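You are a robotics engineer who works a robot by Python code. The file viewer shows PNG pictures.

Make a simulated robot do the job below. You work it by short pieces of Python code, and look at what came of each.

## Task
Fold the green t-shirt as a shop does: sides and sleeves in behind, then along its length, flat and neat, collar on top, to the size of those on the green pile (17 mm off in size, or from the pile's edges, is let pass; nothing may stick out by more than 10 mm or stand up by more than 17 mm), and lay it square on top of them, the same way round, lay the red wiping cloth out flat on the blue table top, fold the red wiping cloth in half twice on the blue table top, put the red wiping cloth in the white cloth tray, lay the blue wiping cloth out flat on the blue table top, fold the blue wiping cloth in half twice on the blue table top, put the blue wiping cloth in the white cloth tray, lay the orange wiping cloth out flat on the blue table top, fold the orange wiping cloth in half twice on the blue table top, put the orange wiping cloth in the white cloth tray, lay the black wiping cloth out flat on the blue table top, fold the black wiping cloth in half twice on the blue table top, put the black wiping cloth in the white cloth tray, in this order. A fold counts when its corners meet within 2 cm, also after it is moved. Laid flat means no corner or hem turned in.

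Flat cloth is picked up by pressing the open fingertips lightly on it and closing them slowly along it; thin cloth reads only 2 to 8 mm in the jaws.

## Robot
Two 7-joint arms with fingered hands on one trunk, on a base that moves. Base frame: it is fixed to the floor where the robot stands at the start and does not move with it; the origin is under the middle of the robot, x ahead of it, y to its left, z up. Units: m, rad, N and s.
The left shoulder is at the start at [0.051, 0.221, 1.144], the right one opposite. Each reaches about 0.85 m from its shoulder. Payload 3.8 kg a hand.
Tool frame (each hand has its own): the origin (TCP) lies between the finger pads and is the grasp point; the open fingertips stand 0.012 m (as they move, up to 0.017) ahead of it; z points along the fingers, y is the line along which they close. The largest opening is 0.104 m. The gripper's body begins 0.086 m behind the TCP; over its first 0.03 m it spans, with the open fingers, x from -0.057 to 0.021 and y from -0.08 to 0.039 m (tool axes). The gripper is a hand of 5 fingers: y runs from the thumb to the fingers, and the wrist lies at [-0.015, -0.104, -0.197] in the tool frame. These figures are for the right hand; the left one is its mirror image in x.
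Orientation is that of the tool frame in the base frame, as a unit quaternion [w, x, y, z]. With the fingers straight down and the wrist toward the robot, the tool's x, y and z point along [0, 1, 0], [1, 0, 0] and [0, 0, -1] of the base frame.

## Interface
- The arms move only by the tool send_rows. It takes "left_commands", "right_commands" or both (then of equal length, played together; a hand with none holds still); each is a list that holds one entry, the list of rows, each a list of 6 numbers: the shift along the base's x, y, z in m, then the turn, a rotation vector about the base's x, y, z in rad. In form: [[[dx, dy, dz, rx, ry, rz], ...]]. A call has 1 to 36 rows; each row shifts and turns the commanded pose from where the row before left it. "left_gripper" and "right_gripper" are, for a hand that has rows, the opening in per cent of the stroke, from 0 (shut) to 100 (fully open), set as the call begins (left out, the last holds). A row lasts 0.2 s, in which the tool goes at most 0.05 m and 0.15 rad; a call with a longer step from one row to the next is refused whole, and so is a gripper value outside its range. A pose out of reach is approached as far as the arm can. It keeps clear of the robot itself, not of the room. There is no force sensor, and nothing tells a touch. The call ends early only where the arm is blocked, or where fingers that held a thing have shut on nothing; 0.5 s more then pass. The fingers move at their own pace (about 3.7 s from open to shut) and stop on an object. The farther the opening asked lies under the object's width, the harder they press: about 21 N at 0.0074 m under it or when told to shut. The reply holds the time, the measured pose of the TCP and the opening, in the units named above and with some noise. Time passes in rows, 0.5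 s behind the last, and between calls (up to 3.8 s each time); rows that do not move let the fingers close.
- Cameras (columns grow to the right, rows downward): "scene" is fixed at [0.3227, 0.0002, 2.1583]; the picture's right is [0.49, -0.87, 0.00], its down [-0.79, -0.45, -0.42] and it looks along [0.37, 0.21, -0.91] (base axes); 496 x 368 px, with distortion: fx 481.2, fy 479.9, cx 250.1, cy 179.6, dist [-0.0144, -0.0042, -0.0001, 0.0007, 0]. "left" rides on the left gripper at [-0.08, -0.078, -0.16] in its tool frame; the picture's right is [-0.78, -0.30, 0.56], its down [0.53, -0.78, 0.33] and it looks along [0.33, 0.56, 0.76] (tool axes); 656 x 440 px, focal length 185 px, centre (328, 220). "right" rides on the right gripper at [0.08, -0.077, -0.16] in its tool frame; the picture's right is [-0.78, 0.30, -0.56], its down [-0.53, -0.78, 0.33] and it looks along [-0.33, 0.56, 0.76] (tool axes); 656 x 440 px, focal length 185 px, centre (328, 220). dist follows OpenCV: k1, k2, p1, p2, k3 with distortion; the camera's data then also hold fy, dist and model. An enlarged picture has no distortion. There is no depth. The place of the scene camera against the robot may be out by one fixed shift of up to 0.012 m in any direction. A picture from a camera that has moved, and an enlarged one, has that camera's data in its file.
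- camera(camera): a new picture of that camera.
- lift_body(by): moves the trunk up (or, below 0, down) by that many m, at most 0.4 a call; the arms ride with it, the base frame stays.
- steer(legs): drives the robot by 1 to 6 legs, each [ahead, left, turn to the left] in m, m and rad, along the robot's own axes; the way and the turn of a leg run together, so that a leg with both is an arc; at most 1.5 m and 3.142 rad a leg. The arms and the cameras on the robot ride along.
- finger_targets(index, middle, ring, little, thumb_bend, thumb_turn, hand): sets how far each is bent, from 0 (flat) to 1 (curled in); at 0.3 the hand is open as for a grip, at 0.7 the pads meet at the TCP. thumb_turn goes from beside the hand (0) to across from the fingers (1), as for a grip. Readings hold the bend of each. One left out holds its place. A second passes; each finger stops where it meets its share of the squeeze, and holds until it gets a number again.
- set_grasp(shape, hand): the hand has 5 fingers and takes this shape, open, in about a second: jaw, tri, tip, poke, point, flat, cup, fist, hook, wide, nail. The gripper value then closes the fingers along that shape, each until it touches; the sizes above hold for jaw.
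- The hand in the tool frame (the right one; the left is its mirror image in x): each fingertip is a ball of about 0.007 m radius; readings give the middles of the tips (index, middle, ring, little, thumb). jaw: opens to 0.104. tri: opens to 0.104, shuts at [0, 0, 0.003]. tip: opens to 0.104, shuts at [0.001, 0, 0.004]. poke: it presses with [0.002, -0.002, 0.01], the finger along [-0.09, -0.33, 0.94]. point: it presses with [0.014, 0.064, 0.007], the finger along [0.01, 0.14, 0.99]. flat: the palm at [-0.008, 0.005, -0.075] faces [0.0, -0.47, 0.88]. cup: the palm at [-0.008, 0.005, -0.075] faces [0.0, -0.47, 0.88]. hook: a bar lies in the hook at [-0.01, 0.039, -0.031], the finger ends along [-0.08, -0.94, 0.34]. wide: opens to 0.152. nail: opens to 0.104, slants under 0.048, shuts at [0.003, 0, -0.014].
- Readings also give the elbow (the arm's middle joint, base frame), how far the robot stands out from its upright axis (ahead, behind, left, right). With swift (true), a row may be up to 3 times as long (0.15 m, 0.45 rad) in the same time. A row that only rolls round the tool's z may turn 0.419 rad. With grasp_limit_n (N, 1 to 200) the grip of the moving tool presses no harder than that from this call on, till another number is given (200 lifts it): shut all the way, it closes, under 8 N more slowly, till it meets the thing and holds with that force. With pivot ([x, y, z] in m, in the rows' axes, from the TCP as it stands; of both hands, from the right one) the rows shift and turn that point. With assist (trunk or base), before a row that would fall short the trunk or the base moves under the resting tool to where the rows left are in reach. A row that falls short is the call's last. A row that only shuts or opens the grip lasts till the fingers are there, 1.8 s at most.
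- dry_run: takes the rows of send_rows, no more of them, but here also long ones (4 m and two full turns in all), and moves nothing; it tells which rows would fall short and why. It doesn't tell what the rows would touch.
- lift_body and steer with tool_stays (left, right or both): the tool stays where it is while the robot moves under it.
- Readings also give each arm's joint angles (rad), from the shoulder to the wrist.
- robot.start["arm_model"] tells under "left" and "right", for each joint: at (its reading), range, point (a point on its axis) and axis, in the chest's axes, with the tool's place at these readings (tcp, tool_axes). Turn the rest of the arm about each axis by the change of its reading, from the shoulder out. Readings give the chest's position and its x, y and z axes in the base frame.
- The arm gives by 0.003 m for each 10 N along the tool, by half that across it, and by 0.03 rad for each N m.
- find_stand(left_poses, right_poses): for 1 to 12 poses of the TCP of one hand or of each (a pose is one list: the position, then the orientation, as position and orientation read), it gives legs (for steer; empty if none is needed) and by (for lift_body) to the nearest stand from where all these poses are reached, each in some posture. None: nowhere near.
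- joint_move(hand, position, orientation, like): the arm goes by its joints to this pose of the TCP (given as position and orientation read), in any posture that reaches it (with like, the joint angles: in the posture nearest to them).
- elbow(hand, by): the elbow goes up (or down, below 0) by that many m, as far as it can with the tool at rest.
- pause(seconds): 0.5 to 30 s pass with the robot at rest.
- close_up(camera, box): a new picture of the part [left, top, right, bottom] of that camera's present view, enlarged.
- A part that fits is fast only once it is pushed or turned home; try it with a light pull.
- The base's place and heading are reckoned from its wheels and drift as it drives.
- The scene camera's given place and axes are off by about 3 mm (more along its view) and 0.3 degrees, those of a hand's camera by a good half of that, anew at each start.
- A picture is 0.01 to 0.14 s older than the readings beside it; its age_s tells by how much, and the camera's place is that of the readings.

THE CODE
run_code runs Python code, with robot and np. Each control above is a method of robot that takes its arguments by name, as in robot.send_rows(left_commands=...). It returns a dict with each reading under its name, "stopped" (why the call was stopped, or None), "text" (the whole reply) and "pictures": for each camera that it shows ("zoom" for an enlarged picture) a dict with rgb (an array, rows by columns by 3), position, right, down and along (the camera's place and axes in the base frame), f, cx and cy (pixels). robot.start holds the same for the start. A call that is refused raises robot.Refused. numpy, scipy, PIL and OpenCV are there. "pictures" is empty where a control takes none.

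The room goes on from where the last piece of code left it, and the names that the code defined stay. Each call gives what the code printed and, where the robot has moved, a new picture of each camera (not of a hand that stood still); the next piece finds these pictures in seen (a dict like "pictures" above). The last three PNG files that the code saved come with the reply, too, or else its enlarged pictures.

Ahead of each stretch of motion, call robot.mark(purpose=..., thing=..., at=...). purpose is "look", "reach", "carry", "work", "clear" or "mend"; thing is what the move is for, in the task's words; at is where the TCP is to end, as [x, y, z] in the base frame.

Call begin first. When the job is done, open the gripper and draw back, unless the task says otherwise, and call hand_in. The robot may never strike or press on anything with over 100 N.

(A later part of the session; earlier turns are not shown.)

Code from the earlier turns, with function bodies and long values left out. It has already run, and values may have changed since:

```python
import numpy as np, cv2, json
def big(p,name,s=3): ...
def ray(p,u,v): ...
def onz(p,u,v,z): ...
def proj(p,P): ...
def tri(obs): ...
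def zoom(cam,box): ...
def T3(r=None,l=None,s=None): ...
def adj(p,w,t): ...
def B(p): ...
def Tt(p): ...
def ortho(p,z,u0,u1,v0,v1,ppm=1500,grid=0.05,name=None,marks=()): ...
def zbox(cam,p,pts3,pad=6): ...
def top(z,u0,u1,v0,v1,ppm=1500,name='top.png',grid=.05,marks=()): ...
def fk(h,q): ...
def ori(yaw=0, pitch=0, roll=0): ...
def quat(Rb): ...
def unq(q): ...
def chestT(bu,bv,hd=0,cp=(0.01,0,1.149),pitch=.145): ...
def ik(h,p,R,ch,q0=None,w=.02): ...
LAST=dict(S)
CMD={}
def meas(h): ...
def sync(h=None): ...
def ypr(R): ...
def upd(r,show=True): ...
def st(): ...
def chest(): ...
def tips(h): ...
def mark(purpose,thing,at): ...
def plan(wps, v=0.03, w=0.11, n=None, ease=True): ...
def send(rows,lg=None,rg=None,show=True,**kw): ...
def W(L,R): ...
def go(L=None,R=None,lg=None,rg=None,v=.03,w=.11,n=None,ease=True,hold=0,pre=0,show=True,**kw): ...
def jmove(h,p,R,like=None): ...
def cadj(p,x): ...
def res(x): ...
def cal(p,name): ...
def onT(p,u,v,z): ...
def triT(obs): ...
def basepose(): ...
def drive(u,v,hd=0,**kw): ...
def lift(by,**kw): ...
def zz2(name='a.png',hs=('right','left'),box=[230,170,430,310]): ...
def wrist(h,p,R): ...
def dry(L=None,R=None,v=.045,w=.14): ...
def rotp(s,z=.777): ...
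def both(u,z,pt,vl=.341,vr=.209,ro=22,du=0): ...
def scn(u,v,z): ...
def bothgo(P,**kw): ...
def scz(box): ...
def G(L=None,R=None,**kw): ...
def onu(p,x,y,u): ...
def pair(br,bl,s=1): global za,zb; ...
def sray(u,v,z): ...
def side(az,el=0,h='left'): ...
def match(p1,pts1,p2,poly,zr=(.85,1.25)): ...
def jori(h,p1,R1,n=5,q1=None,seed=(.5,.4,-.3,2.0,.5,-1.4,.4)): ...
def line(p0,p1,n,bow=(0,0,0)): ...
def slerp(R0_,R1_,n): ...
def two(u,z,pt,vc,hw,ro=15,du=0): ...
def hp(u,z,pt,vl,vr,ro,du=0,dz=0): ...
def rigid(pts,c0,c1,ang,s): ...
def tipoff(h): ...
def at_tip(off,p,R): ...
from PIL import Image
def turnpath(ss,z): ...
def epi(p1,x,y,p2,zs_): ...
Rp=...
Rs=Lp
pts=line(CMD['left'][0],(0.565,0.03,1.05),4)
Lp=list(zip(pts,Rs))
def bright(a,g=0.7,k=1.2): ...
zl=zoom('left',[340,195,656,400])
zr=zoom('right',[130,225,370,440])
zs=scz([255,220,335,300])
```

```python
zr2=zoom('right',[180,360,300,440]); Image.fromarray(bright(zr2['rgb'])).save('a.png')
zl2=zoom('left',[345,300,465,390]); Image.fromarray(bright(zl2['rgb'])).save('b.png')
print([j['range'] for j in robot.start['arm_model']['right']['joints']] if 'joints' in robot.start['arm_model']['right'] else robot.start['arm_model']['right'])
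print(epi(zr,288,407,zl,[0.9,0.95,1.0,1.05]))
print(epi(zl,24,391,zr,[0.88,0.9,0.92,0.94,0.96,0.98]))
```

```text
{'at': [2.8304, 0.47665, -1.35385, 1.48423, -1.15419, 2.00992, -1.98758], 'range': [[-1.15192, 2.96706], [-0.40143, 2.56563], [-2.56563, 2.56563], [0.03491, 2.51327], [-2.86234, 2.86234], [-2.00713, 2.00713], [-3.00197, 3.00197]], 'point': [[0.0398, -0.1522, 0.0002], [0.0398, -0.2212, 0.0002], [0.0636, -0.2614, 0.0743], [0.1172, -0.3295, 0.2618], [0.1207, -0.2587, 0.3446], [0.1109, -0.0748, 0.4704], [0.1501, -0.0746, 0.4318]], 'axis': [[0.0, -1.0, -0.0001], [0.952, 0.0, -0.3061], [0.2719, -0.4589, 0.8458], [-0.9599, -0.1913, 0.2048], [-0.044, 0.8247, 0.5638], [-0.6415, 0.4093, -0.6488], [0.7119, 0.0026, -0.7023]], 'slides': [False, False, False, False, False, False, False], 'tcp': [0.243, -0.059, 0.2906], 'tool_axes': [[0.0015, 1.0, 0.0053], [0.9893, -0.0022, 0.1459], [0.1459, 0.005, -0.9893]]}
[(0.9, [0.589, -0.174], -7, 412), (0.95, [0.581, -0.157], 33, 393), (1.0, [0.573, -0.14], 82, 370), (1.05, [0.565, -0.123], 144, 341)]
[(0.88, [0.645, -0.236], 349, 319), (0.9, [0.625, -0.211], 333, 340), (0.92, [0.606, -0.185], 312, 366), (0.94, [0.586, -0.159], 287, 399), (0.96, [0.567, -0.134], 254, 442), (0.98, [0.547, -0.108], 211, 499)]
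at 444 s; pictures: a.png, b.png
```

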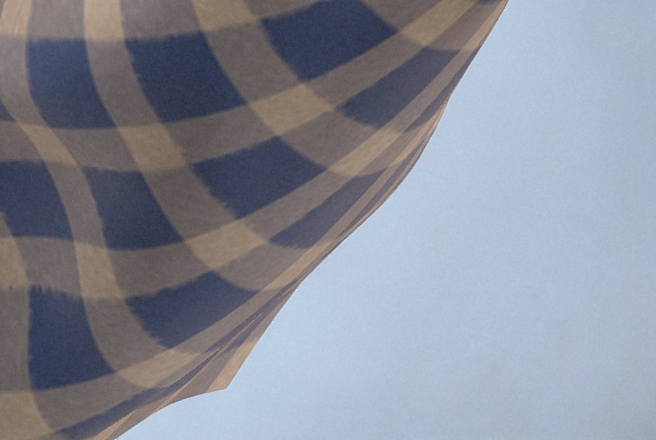

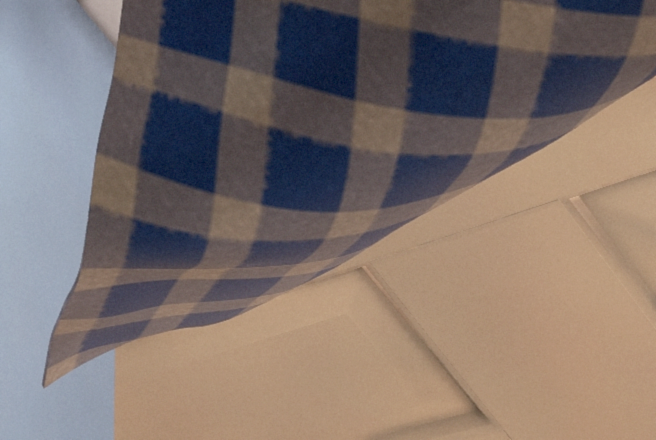

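```python
from scipy.spatial.transform import Rotation as Rot
def spin(R,deg): return R@Rot.from_euler('z',deg,degrees=True).as_matrix()
Rh=spin(ori(-25,70,0),-70); print(np.round(Rh,2), wrist('right',np.array((0.66,-0.13,1.26)),Rh))
mark('work','blue wiping cloth',(0.66,-0.13,1.26))
G(R=[((0.66,-0.13,1.26),Rh)],w=0.11)
robot.pause(seconds=1)
zl=zoom('left',[320,170,656,420]); zr=zoom('right',[0,0,656,440])
Image.fromarray(bright(zl['rgb'])).resize((1312,880),Image.LANCZOS).save('b.png')
Image.fromarray(bright(zr['rgb'])).resize((1312,880),Image.LANCZOS).save('a.png')
```

```text
[[-0.15  0.5   0.85]
 [ 0.45  0.8  -0.4 ]
 [-0.88  0.32 -0.34]] [ 0.442 -0.142  1.307]
dry ok
l [0.565 0.03  1.052] [ 45.3  -0.1 -89.9] err [-0.1  0.1  1.5] w 0.0389 elb [0.067 0.25  0.975] q [-0.31  0.62 -0.13  2.41 -0.5  -0.49  2.54]
r [ 0.659 -0.129  1.262] [ 58.1  18.5 -69. ] err [-1.1  1.3  2.2] w 0.0 elb [ 0.412 -0.438  1.172] q [ 1.47  0.37 -1.1   1.98  0.14 -1.46  0.03]
at 449 s; pictures: scene, right, b.png, a.png
```

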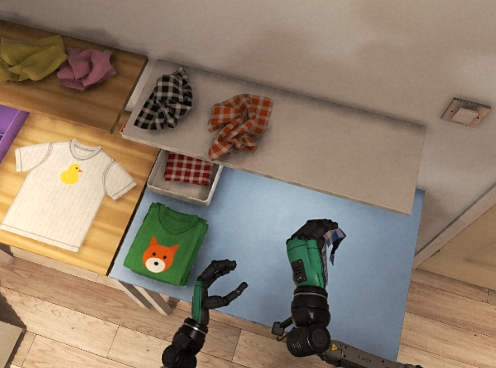

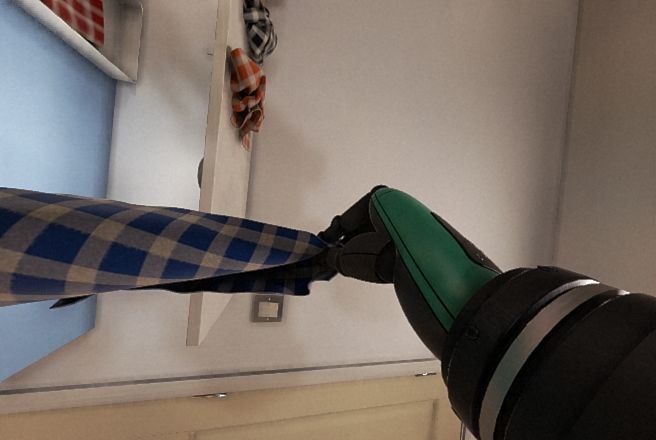

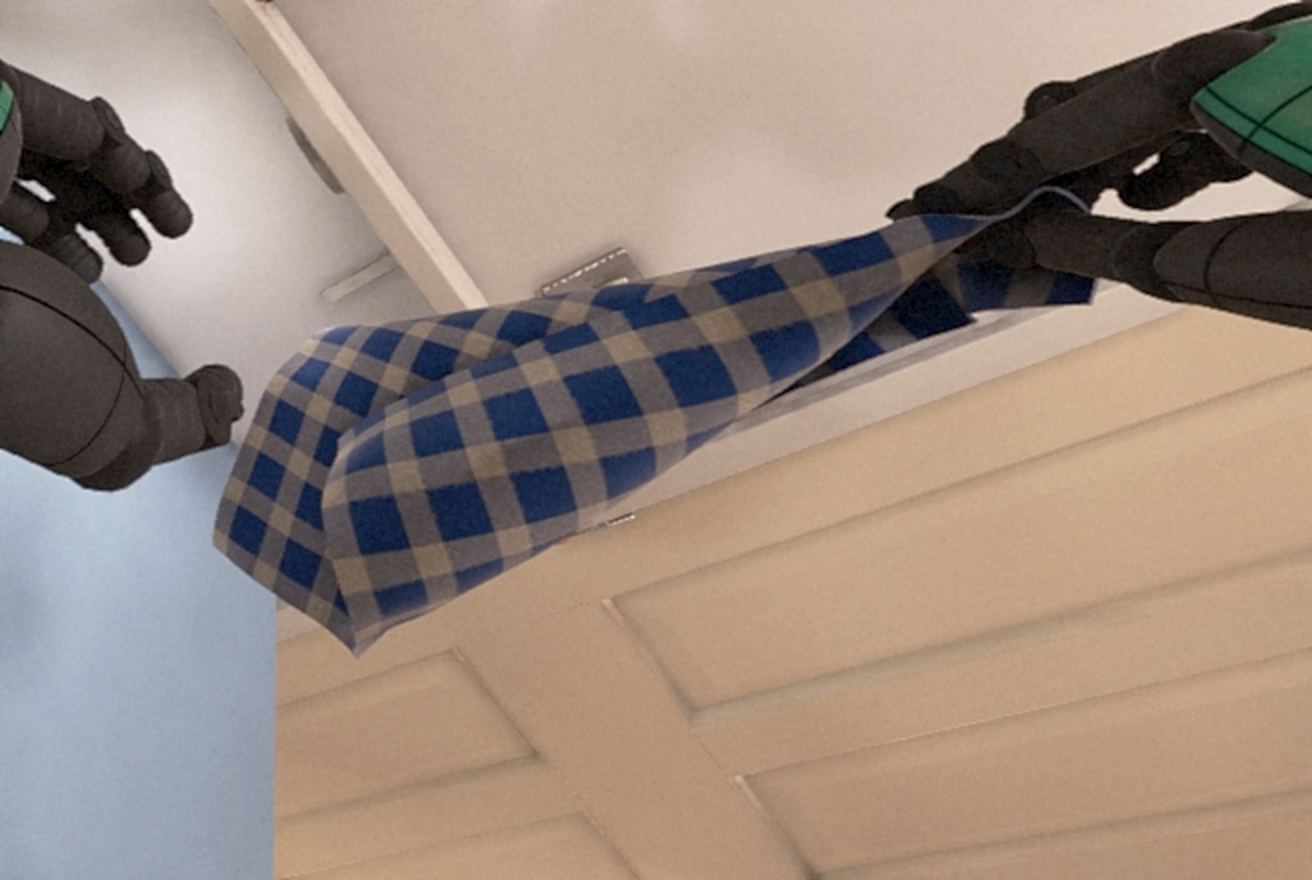

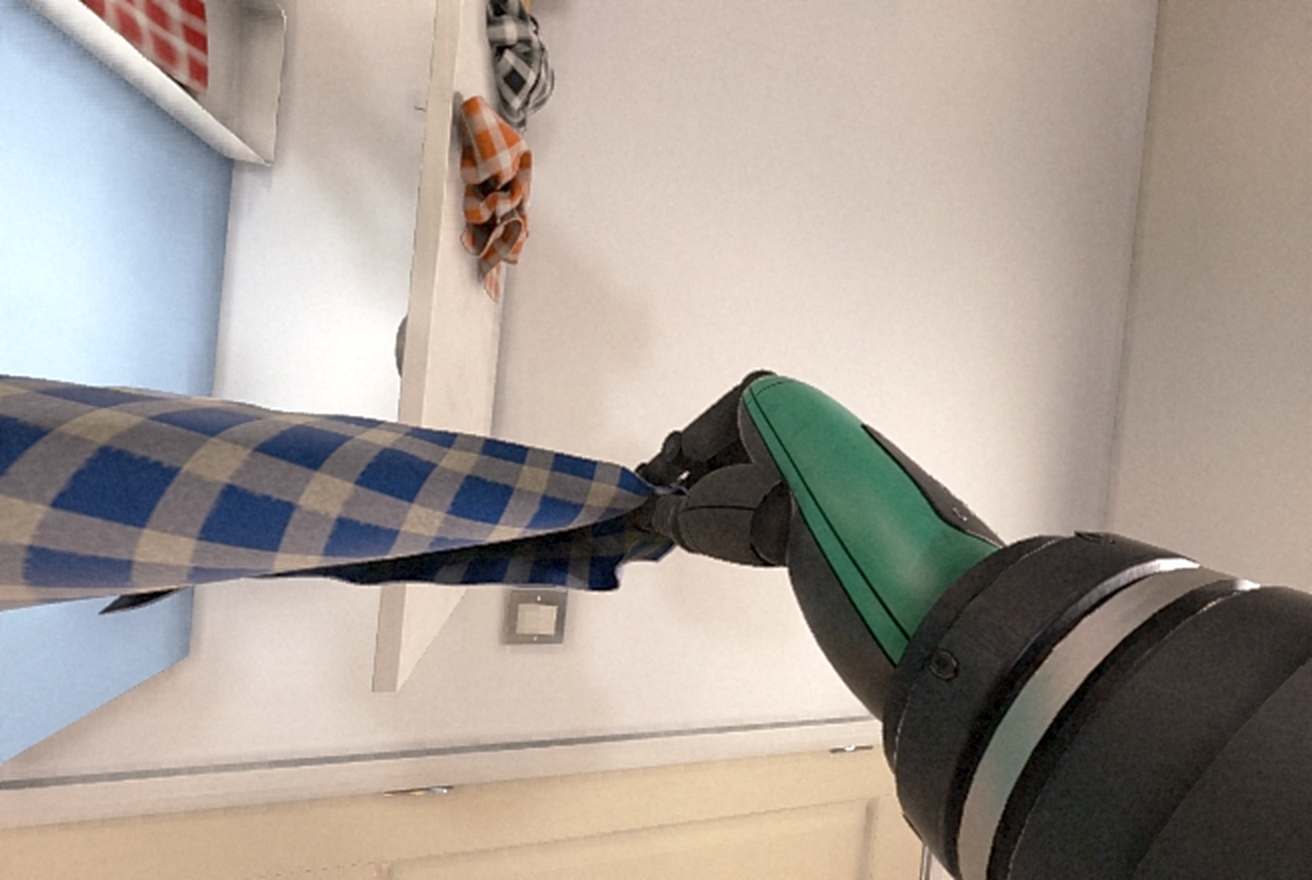

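```python
z1=zoom('left',[500,200,610,290]); z2=zoom('left',[365,245,495,365]); z3=zoom('right',[250,195,370,305])
Image.fromarray(bright(z1['rgb'],0.6)).save('a.png'); Image.fromarray(bright(z2['rgb'],0.6)).save('b.png'); Image.fromarray(bright(z3['rgb'],0.6)).save('t.png')
```

```text
at 449 s; pictures: a.png, b.png, t.png
```

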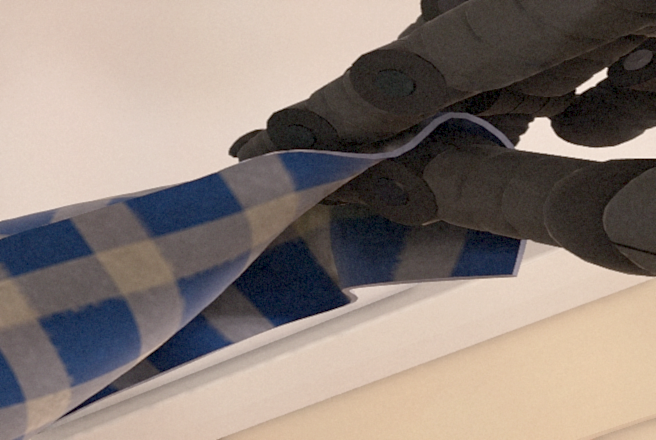

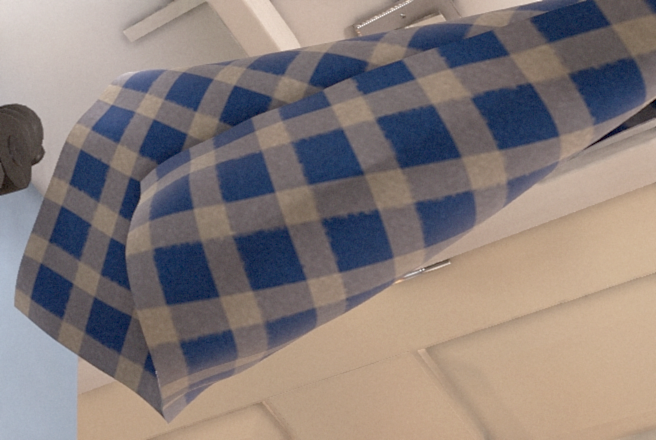

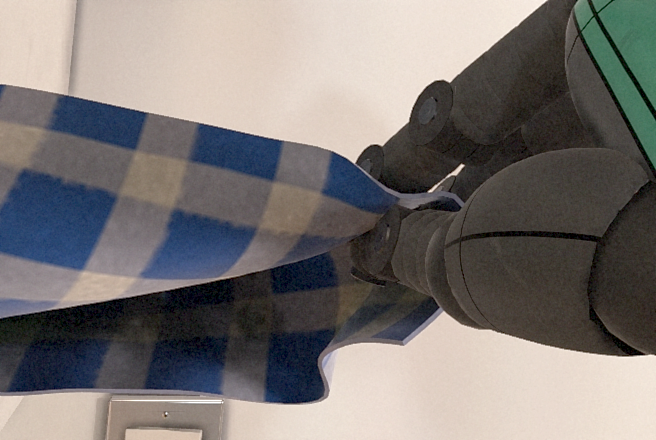

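```python
zr=zoom('right',[0,140,330,340]); Image.fromarray(bright(zr['rgb'],0.7)).resize((1312,880),Image.LANCZOS).save('a.png')
zl=zoom('left',[380,215,580,345]); Image.fromarray(bright(zl['rgb'],0.6)).resize((1312,880),Image.LANCZOS).save('b.png')
print(np.round(Tt(zl['position']),3),np.round(Tt(zr['position']),3))
```

```text
[0.397 0.088 1.132] [ 0.471 -0.093  1.222]
at 449 s; pictures: a.png, b.png
```

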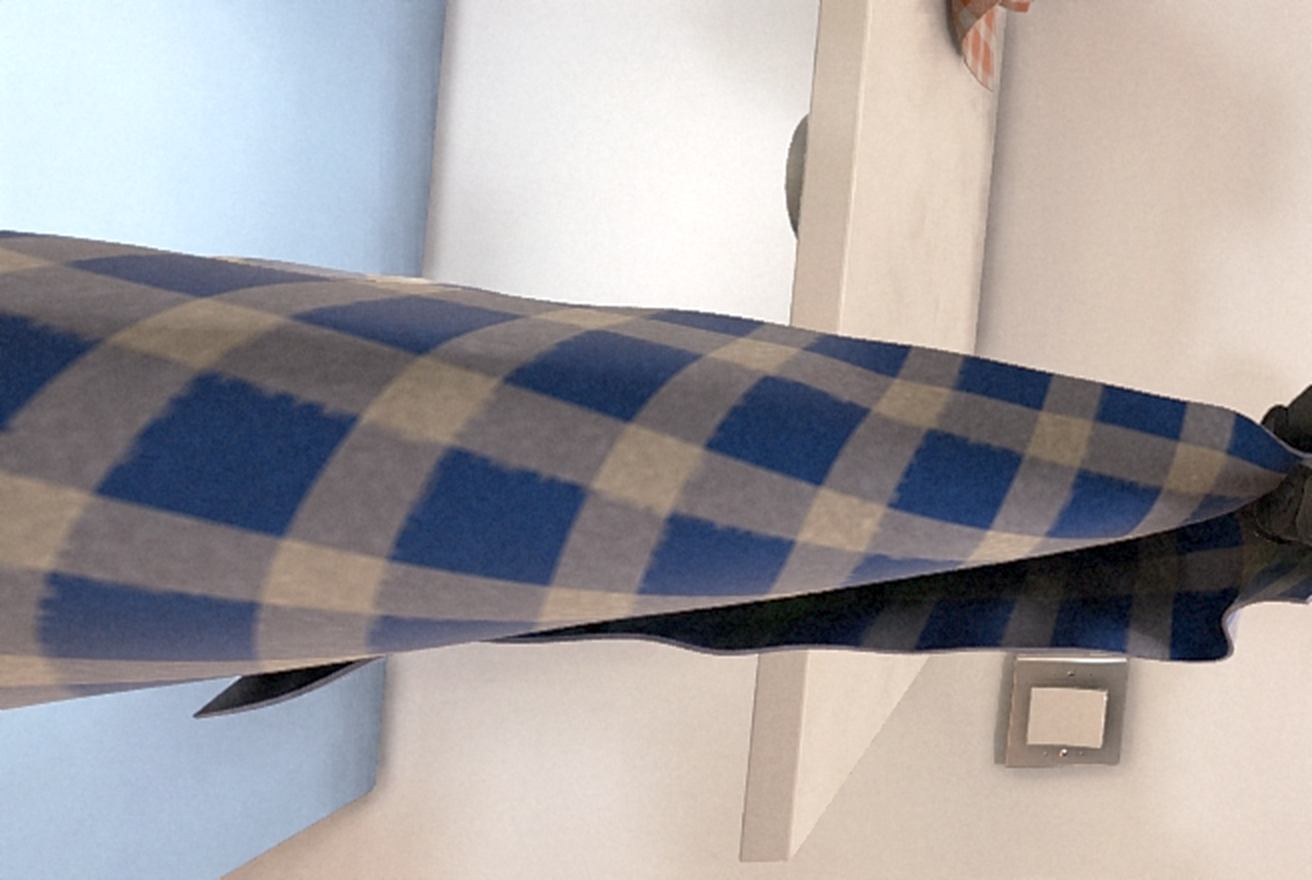

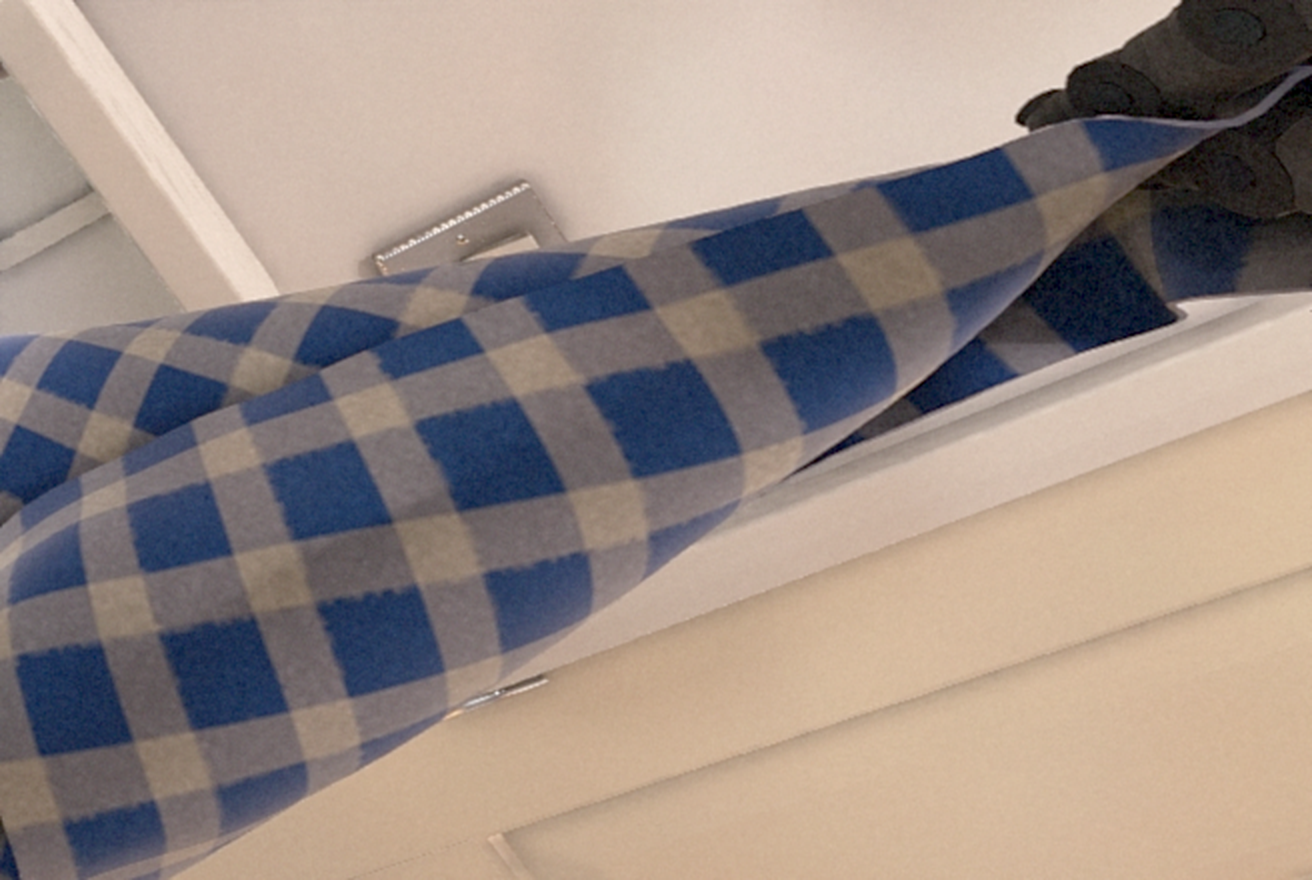

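```python
def T2(a,b): 
    r=triT([(zr,a[0]/2,a[1]/2),(zl,b[0]/2,b[1]/2)]); return np.round(r[0],3).tolist(),np.round(np.abs(r[1]).max(),1)
r1=[(1195,468),(1058,438),(912,400),(757,353),(585,318),(395,285)]
l1=[(1075,210),(893,273),(712,322),(535,362),(372,410),(230,453)]
for a,b in zip(r1,l1): print('s1',T2(a,b))
r2=[(845,517),(648,470),(432,398),(205,335),(10,258)]
l2=[(775,462),(608,512),(440,550),(275,575),(125,603)]
for a,b in zip(r2,l2): print('s2',T2(a,b))
for a,b in [((325,575),(325,735)),((25,520),(180,765)),((590,610),(470,680))]: print('s3',T2(a,b))
for a,b in [((1075,378),(842,198)),((940,350),(660,255)),((785,327),(492,307))]: print('hem',T2(a,b))
```

```text
s1 ([0.638, -0.12, 1.239], np.float64(5.0))
s1 ([0.635, -0.115, 1.209], np.float64(6.3))
s1 ([0.634, -0.109, 1.18], np.float64(7.1))
s1 ([0.635, -0.103, 1.151], np.float64(7.5))
s1 ([0.638, -0.1, 1.12], np.float64(7.9))
s1 ([0.639, -0.097, 1.091], np.float64(11.5))
s2 ([0.621, -0.13, 1.174], np.float64(6.7))
s2 ([0.615, -0.123, 1.146], np.float64(8.9))
s2 ([0.612, -0.114, 1.118], np.float64(9.1))
s2 ([0.614, -0.107, 1.088], np.float64(12.7))
s2 ([0.617, -0.1, 1.06], np.float64(2.1))
s3 ([0.633, -0.156, 1.079], np.float64(30.5))
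s3 ([0.626, -0.145, 1.048], np.float64(29.2))
s3 ([0.643, -0.165, 1.112], np.float64(27.4))
hem ([0.642, -0.102, 1.211], np.float64(6.4))
hem ([0.645, -0.099, 1.182], np.float64(5.6))
hem ([0.648, -0.097, 1.151], np.float64(8.4))
at 449 s; pictures: none, as the robot has not moved
```

```python
def yawR(R,deg): return Rot.from_euler('z',deg,degrees=True).as_matrix()@R
Rh2=yawR(Rh,32)
mark('reach','blue wiping cloth',(0.625,-0.11,1.13))
G(L=[((0.60,-0.03,1.125),side(-70,0,'left'))],R=[((0.66,-0.13,1.26),Rh2)],lg=45,w=0.08,v=0.02)
zr=zoom('right',[0,120,350,360]); Image.fromarray(bright(zr['rgb'],0.7)).resize((1312,880),Image.LANCZOS).save('a.png')
zl=zoom('left',[290,150,590,350]); Image.fromarray(bright(zl['rgb'],0.6)).resize((1312,880),Image.LANCZOS).save('b.png')
print(np.round(Tt(zl['position']),3),np.round(Tt(zr['position']),3))
```

```text
dry ok
l [ 0.599 -0.03   1.126] [ 20.2  -0.3 -89.9] err [-1.  -0.4  1. ] w 0.0456 elb [0.189 0.336 1.071] q [ 0.3   1.08 -0.43  2.26  0.13 -0.29  2.51]
r [ 0.658 -0.13   1.263] [ 89.7  18.5 -69. ] err [-1.8  0.4  2.8] w 0.0 elb [ 0.368 -0.527  1.163] q [ 1.39  0.7  -0.98  2.04  0.7  -0.77 -0.34]
[0.472 0.093 1.207] [ 0.48  -0.198  1.222]
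at 452 s; pictures: scene, right, left, a.png, b.png
```

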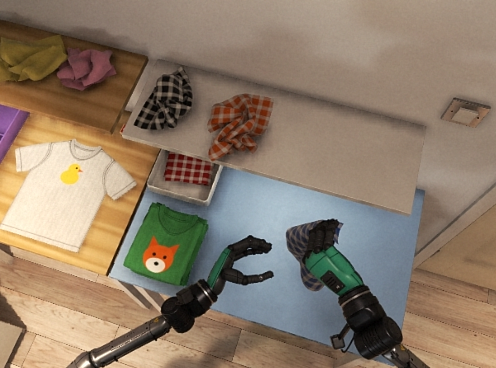

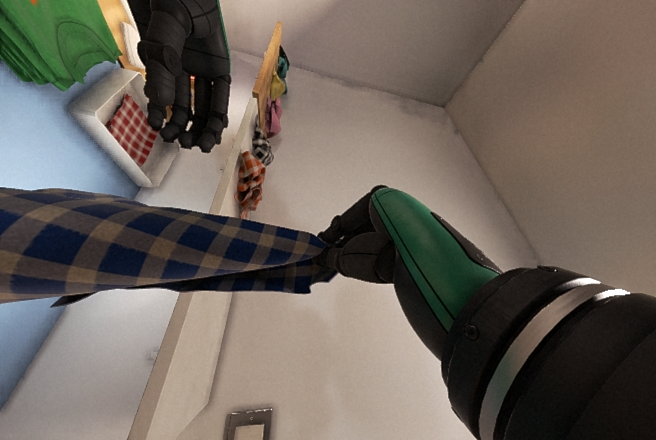

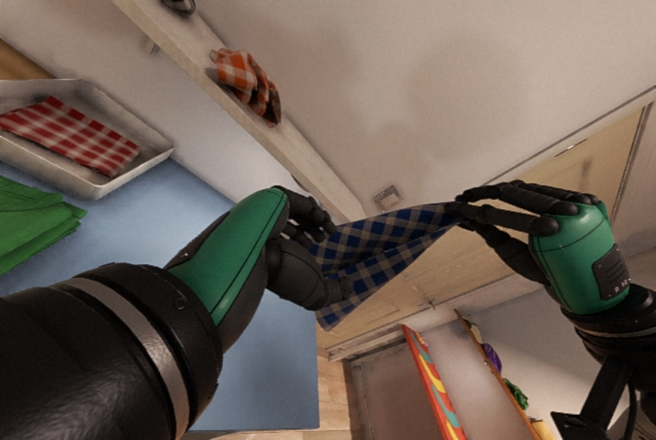

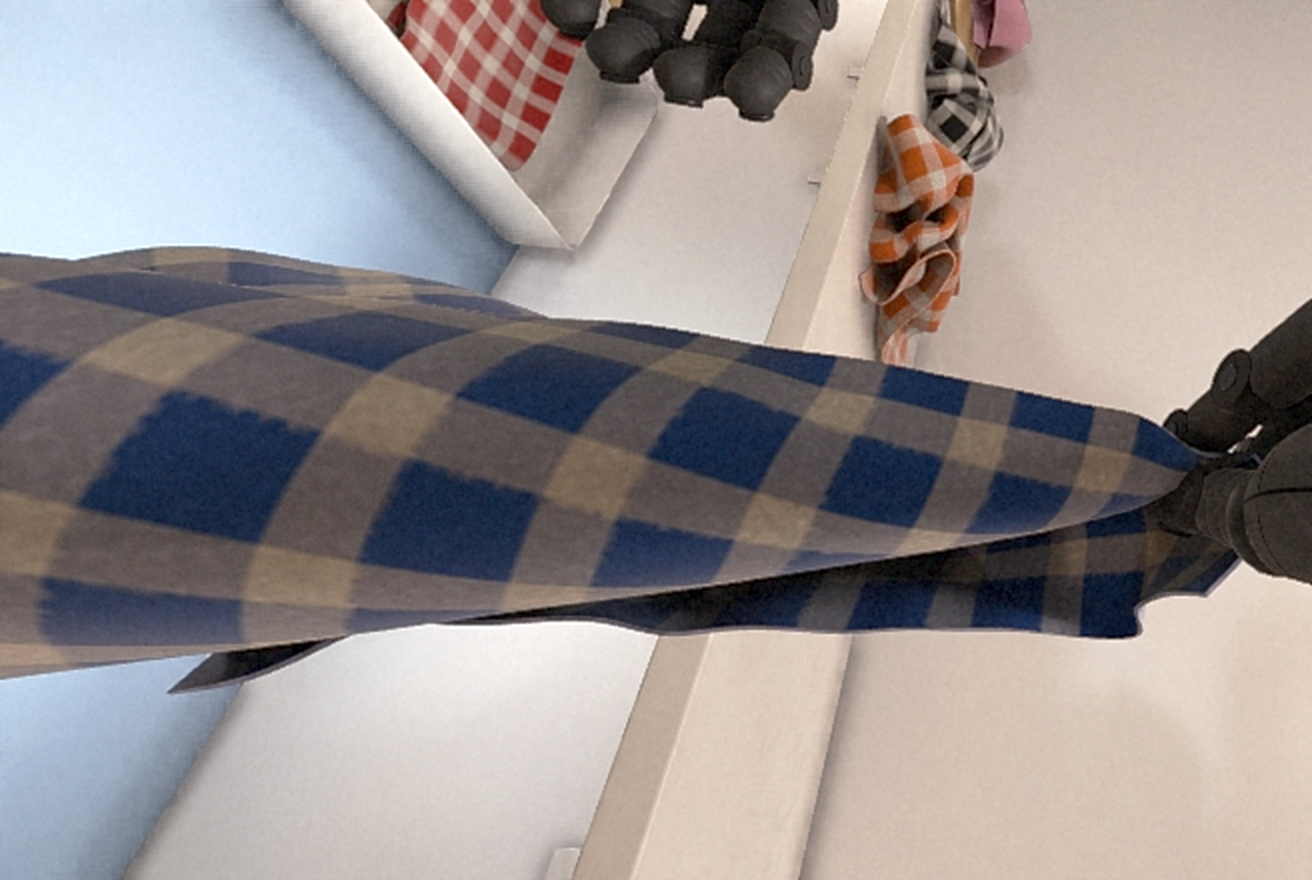

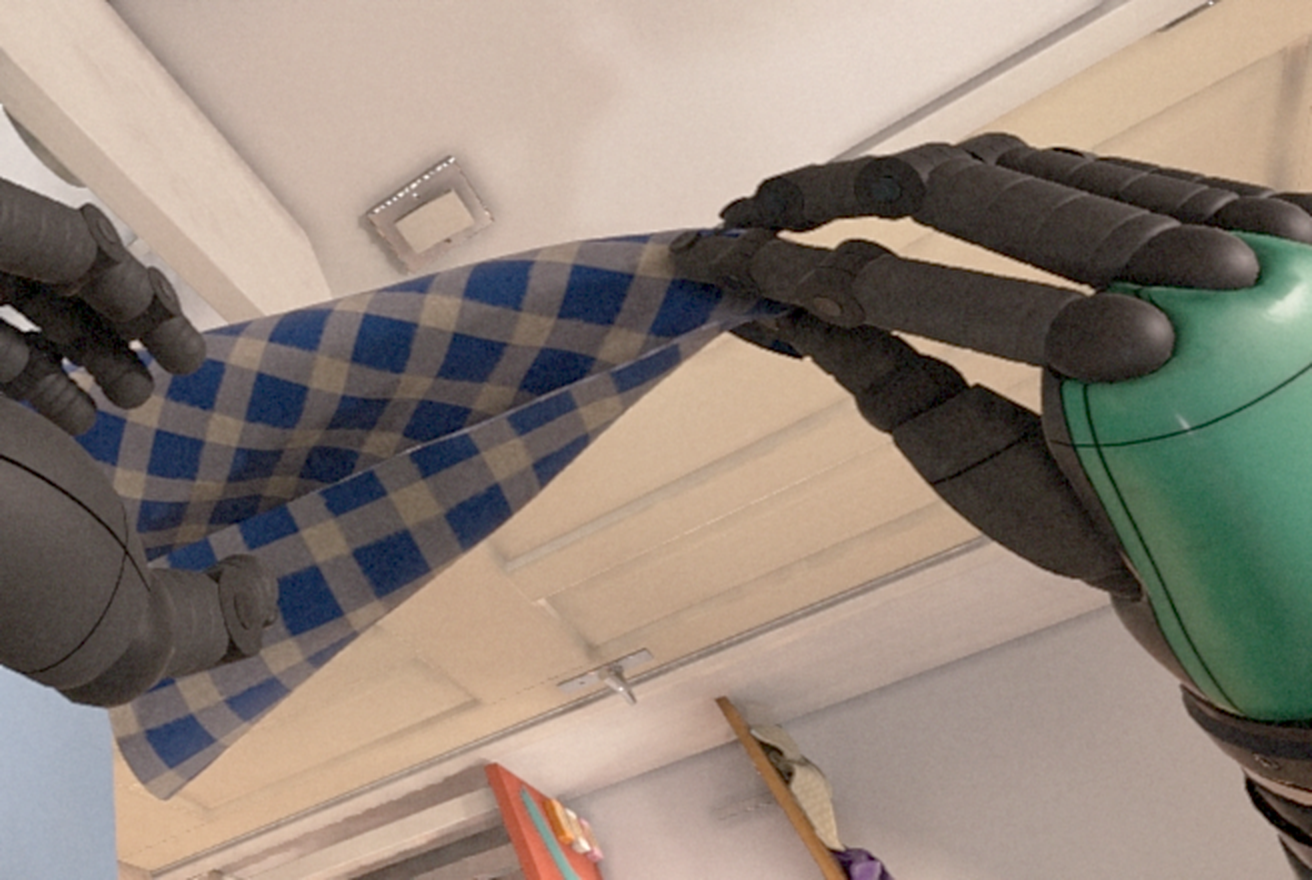

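```python
top(1.08,0.54,0.74,-0.22,0.0,4200,'t.png',grid=0.02,marks=[tuple(t[:2]) for t in tips('left')])
r1=[(1103,468),(977,443),(840,410),(697,367),(540,333),(345,303)]
l1=[(690,348),(600,408),(510,457),(420,498),(333,538)]
for a,b in zip(r1,l1): print('s1',T2(a,b))
for a,b in [((995,388),(590,378)),((860,362),(492,422)),((720,340),(398,459))]: print('hem',T2(a,b))
print(np.round(tips('left'),3))
```

```text
s1 ([0.638, -0.133, 1.239], np.float64(2.8))
s1 ([0.633, -0.132, 1.209], np.float64(3.4))
s1 ([0.629, -0.128, 1.18], np.float64(4.0))
s1 ([0.626, -0.123, 1.15], np.float64(4.2))
s1 ([0.625, -0.119, 1.121], np.float64(3.4))
hem ([0.633, -0.117, 1.211], np.float64(3.5))
hem ([0.632, -0.114, 1.181], np.float64(5.6))
hem ([0.634, -0.112, 1.15], np.float64(7.3))
[[ 0.629 -0.023  1.131]
 [ 0.629 -0.023  1.115]
 [ 0.627 -0.02   1.098]
 [ 0.625 -0.008  1.083]
 [ 0.571 -0.043  1.126]]
at 453 s; pictures: t.png
```

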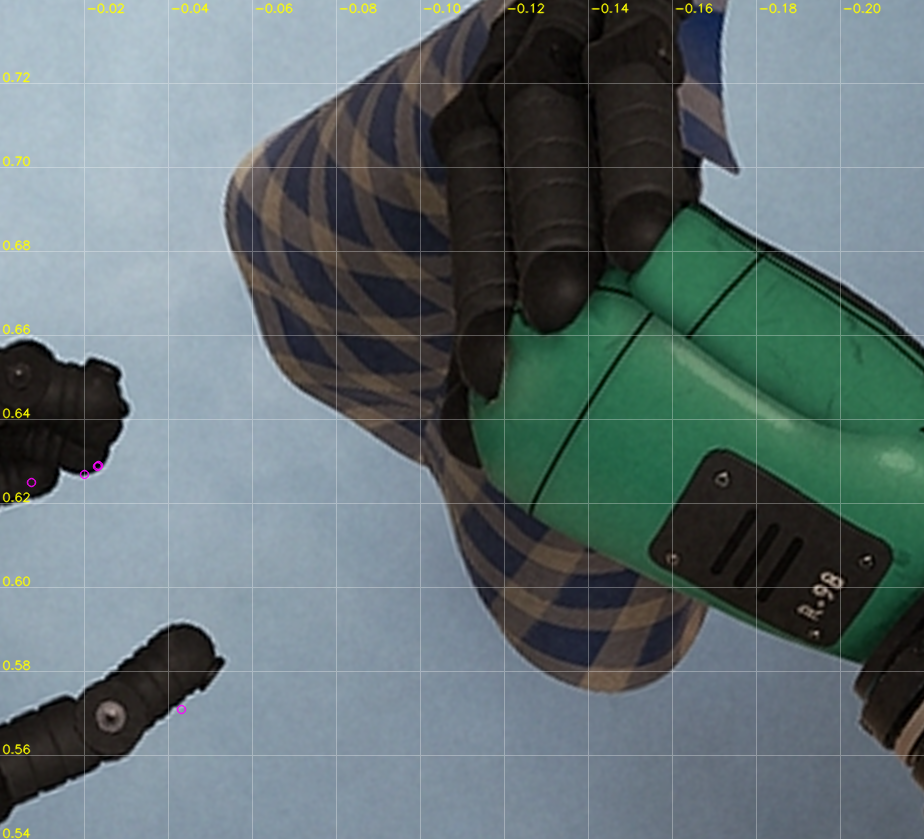

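```python
S=side(-70,0,'left'); TL=tipoff('left')
Lp=[at_tip(TL[1],(0.652,-0.075,1.128),S),at_tip(TL[1],(0.651,-0.108,1.13),S),at_tip(TL[1],(0.643,-0.126,1.13),S)]
G(L=Lp,v=0.015)
zl=zoom('left',[280,170,460,330]); Image.fromarray(bright(zl['rgb'],0.6)).save('b.png')
zr=zoom('right',[0,120,350,360]); Image.fromarray(bright(zr['rgb'],0.7)).save('a.png')
top(1.13,0.54,0.74,-0.22,0.0,3200,'t.png',grid=0.02,marks=[tuple(t[:2]) for t in tips('left')])
```

```text
dry ok
l [ 0.613 -0.133  1.143] [ 20.1  -0.1 -89.9] err [-0.1  0.2  1.8] w 0.0456 elb [0.264 0.27  1.024] q [ 0.61  0.75 -0.72  2.21  0.07 -0.58  2.4 ]
r [ 0.658 -0.13   1.263] [ 89.6  18.6 -69. ] err [-1.5  0.5  3.1] w 0.0 elb [ 0.368 -0.527  1.162] q [ 1.39  0.7  -0.98  2.04  0.7  -0.77 -0.34]
at 456 s; pictures: scene, left, b.png, a.png, t.png
```

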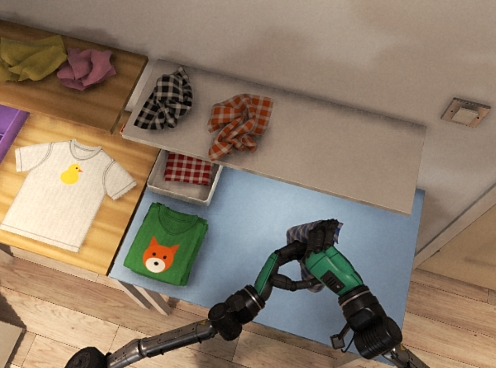

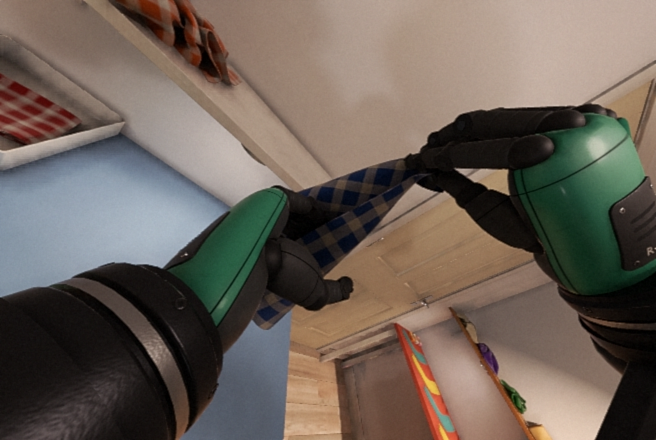

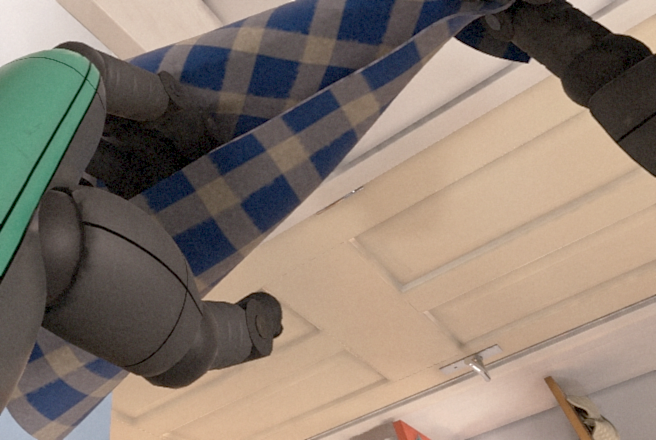

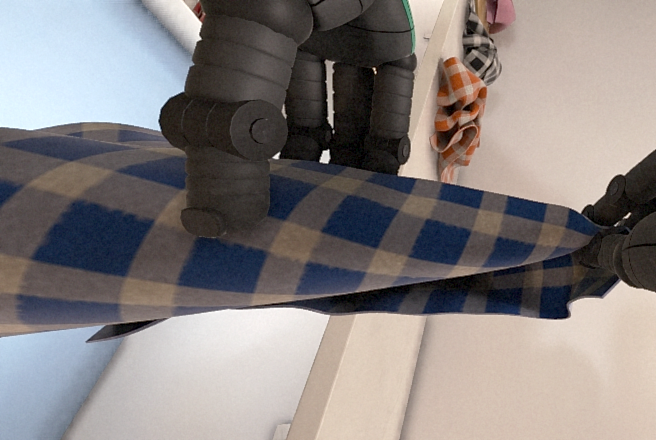

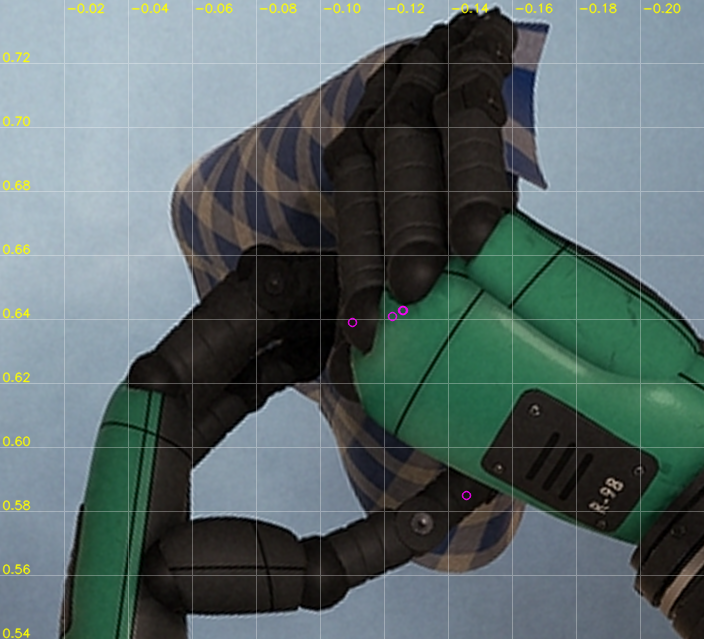

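```python
G(L=[((0.616,-0.128,1.11),S),((0.618,-0.123,1.08),S),((0.619,-0.121,1.058),S)],lg=20,v=0.015)
zl=zoom('left',[280,200,420,320]); Image.fromarray(bright(zl['rgb'],0.55)).save('b.png')
zr=zoom('right',[0,100,200,320]); Image.fromarray(bright(zr['rgb'],0.7)).save('a.png')
top(1.05,0.54,0.74,-0.22,0.0,3200,'t.png',grid=0.02,marks=[tuple(t[:2]) for t in tips('left')])
```

```text
dry ok
l [ 0.619 -0.121  1.058] [ 20.1  -0.2 -89.9] err [-0.5  0.1  0.3] w 0.0137 elb [0.223 0.258 0.991] q [ 0.38  0.7  -0.67  2.09 -0.13 -0.36  2.43]
r [ 0.659 -0.129  1.263] [ 89.6  18.6 -69. ] err [-1.4  0.6  3.2] w 0.0 elb [ 0.367 -0.527  1.163] q [ 1.39  0.7  -0.98  2.04  0.7  -0.77 -0.34]
at 458 s; pictures: scene, left, b.png, a.png, t.png
```

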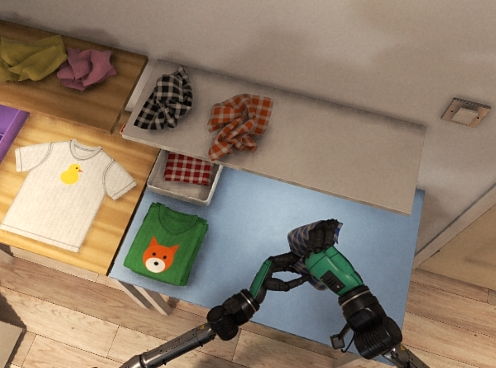

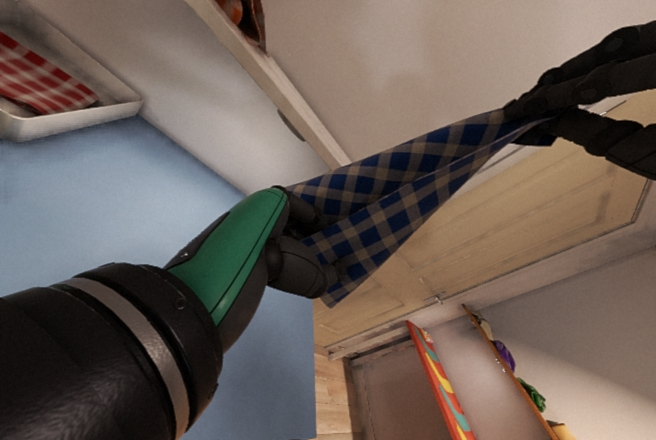

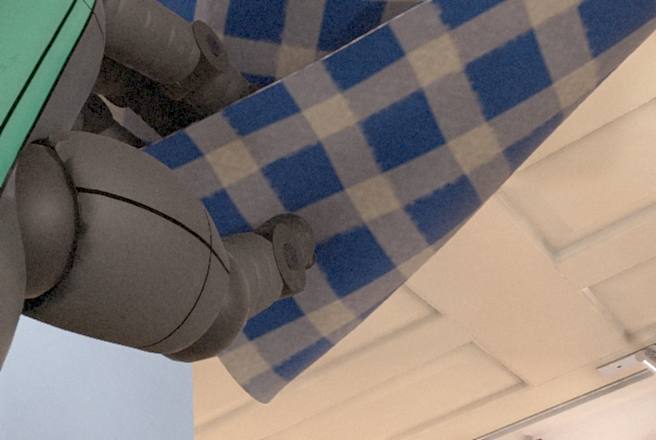

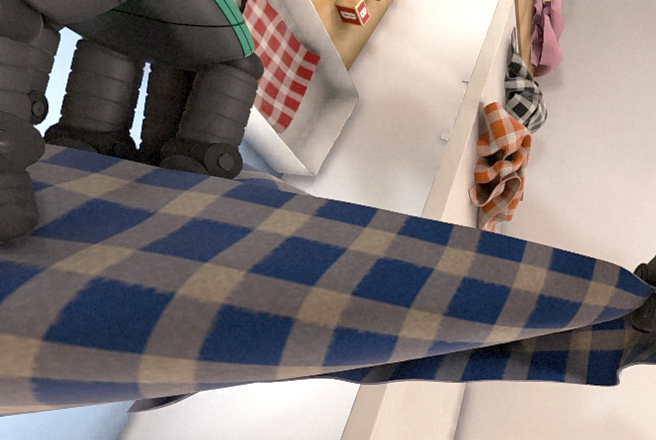

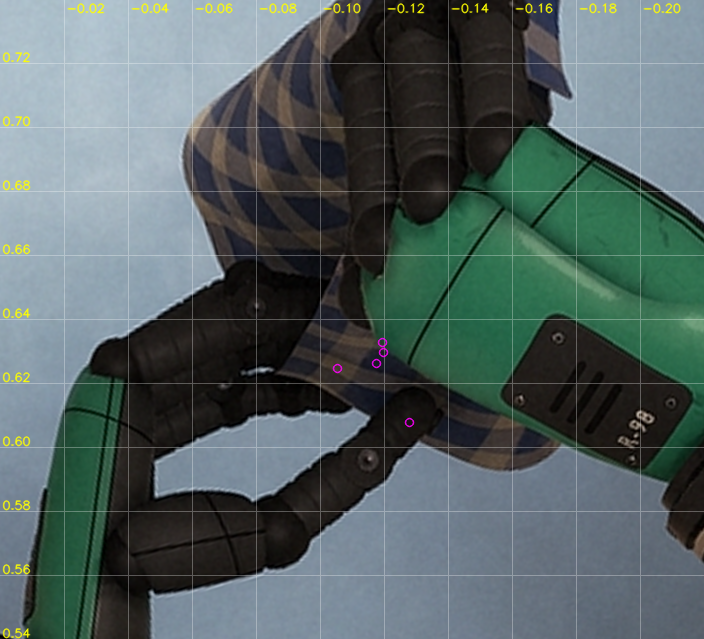

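```python
G(L=[((0.616,-0.103,1.056),S)],n=4,show=False)
zl0=zoom('left',[280,200,420,320])
top(1.05,0.54,0.74,-0.22,0.0,3200,'t.png',grid=0.02,marks=[tuple(t[:2]) for t in tips('left')])
Image.fromarray(bright(zl0['rgb'],0.55)).save('b.png')
```

```text
dry ok
at 464 s; pictures: scene, left, t.png, b.png
```

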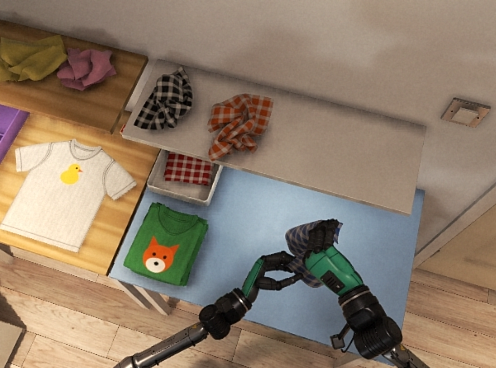

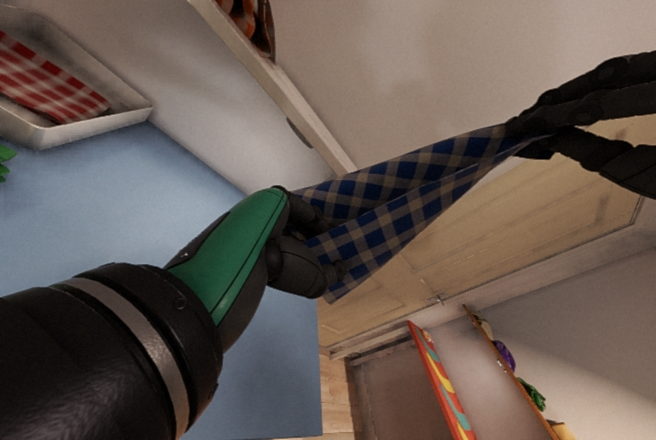

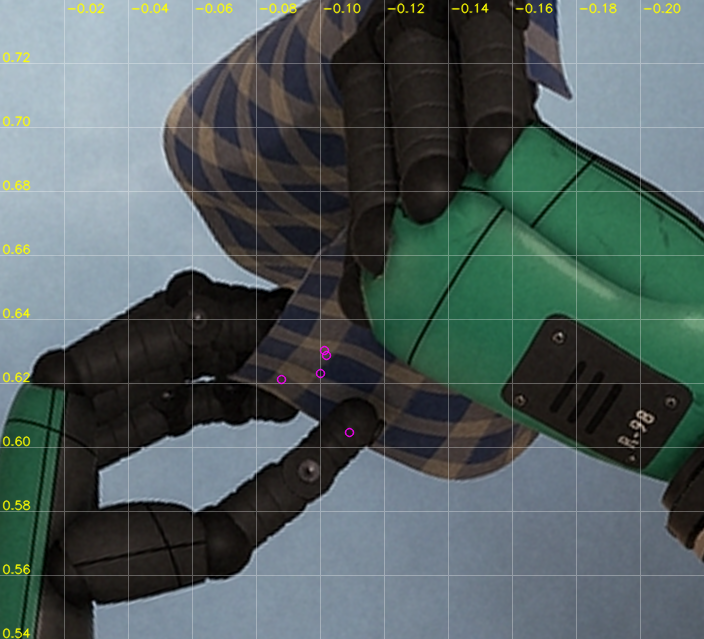

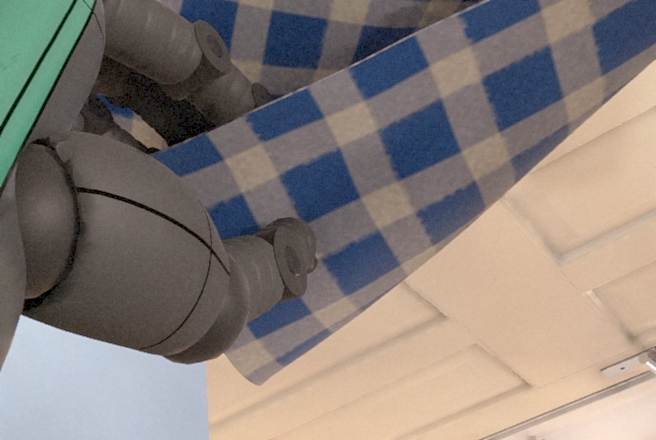

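```python
go(L=[((0.614,-0.091,1.056),S)],n=2,show=False)
go(L=[((0.614,-0.091,1.056),S)],lg=0,n=3,hold=2)
zl0=zoom('left',[280,200,420,320]); Image.fromarray(bright(zl0['rgb'],0.55)).save('b.png')
top(1.05,0.54,0.74,-0.22,0.0,3200,'t.png',grid=0.02,marks=[tuple(t[:2]) for t in tips('left')]); print(LAST['left_bend'])
```

```text
l [ 0.614 -0.091  1.057] [ 20.1  -0.2 -89.9] err [-0.2 -0.4  1.2] w 0.0008 elb [0.206 0.278 1.002] q [ 0.32  0.78 -0.6   2.11 -0.1  -0.3   2.44]
r [ 0.658 -0.129  1.263] [ 89.6  18.6 -69. ] err [-1.5  0.7  3. ] w 0.0 elb [ 0.367 -0.527  1.163] q [ 1.39  0.7  -0.98  2.04  0.7  -0.77 -0.34]
[0.69, 0.71, 0.71, 0.71, 0.71, 1.0]
at 467 s; pictures: scene, left, b.png, t.png
```

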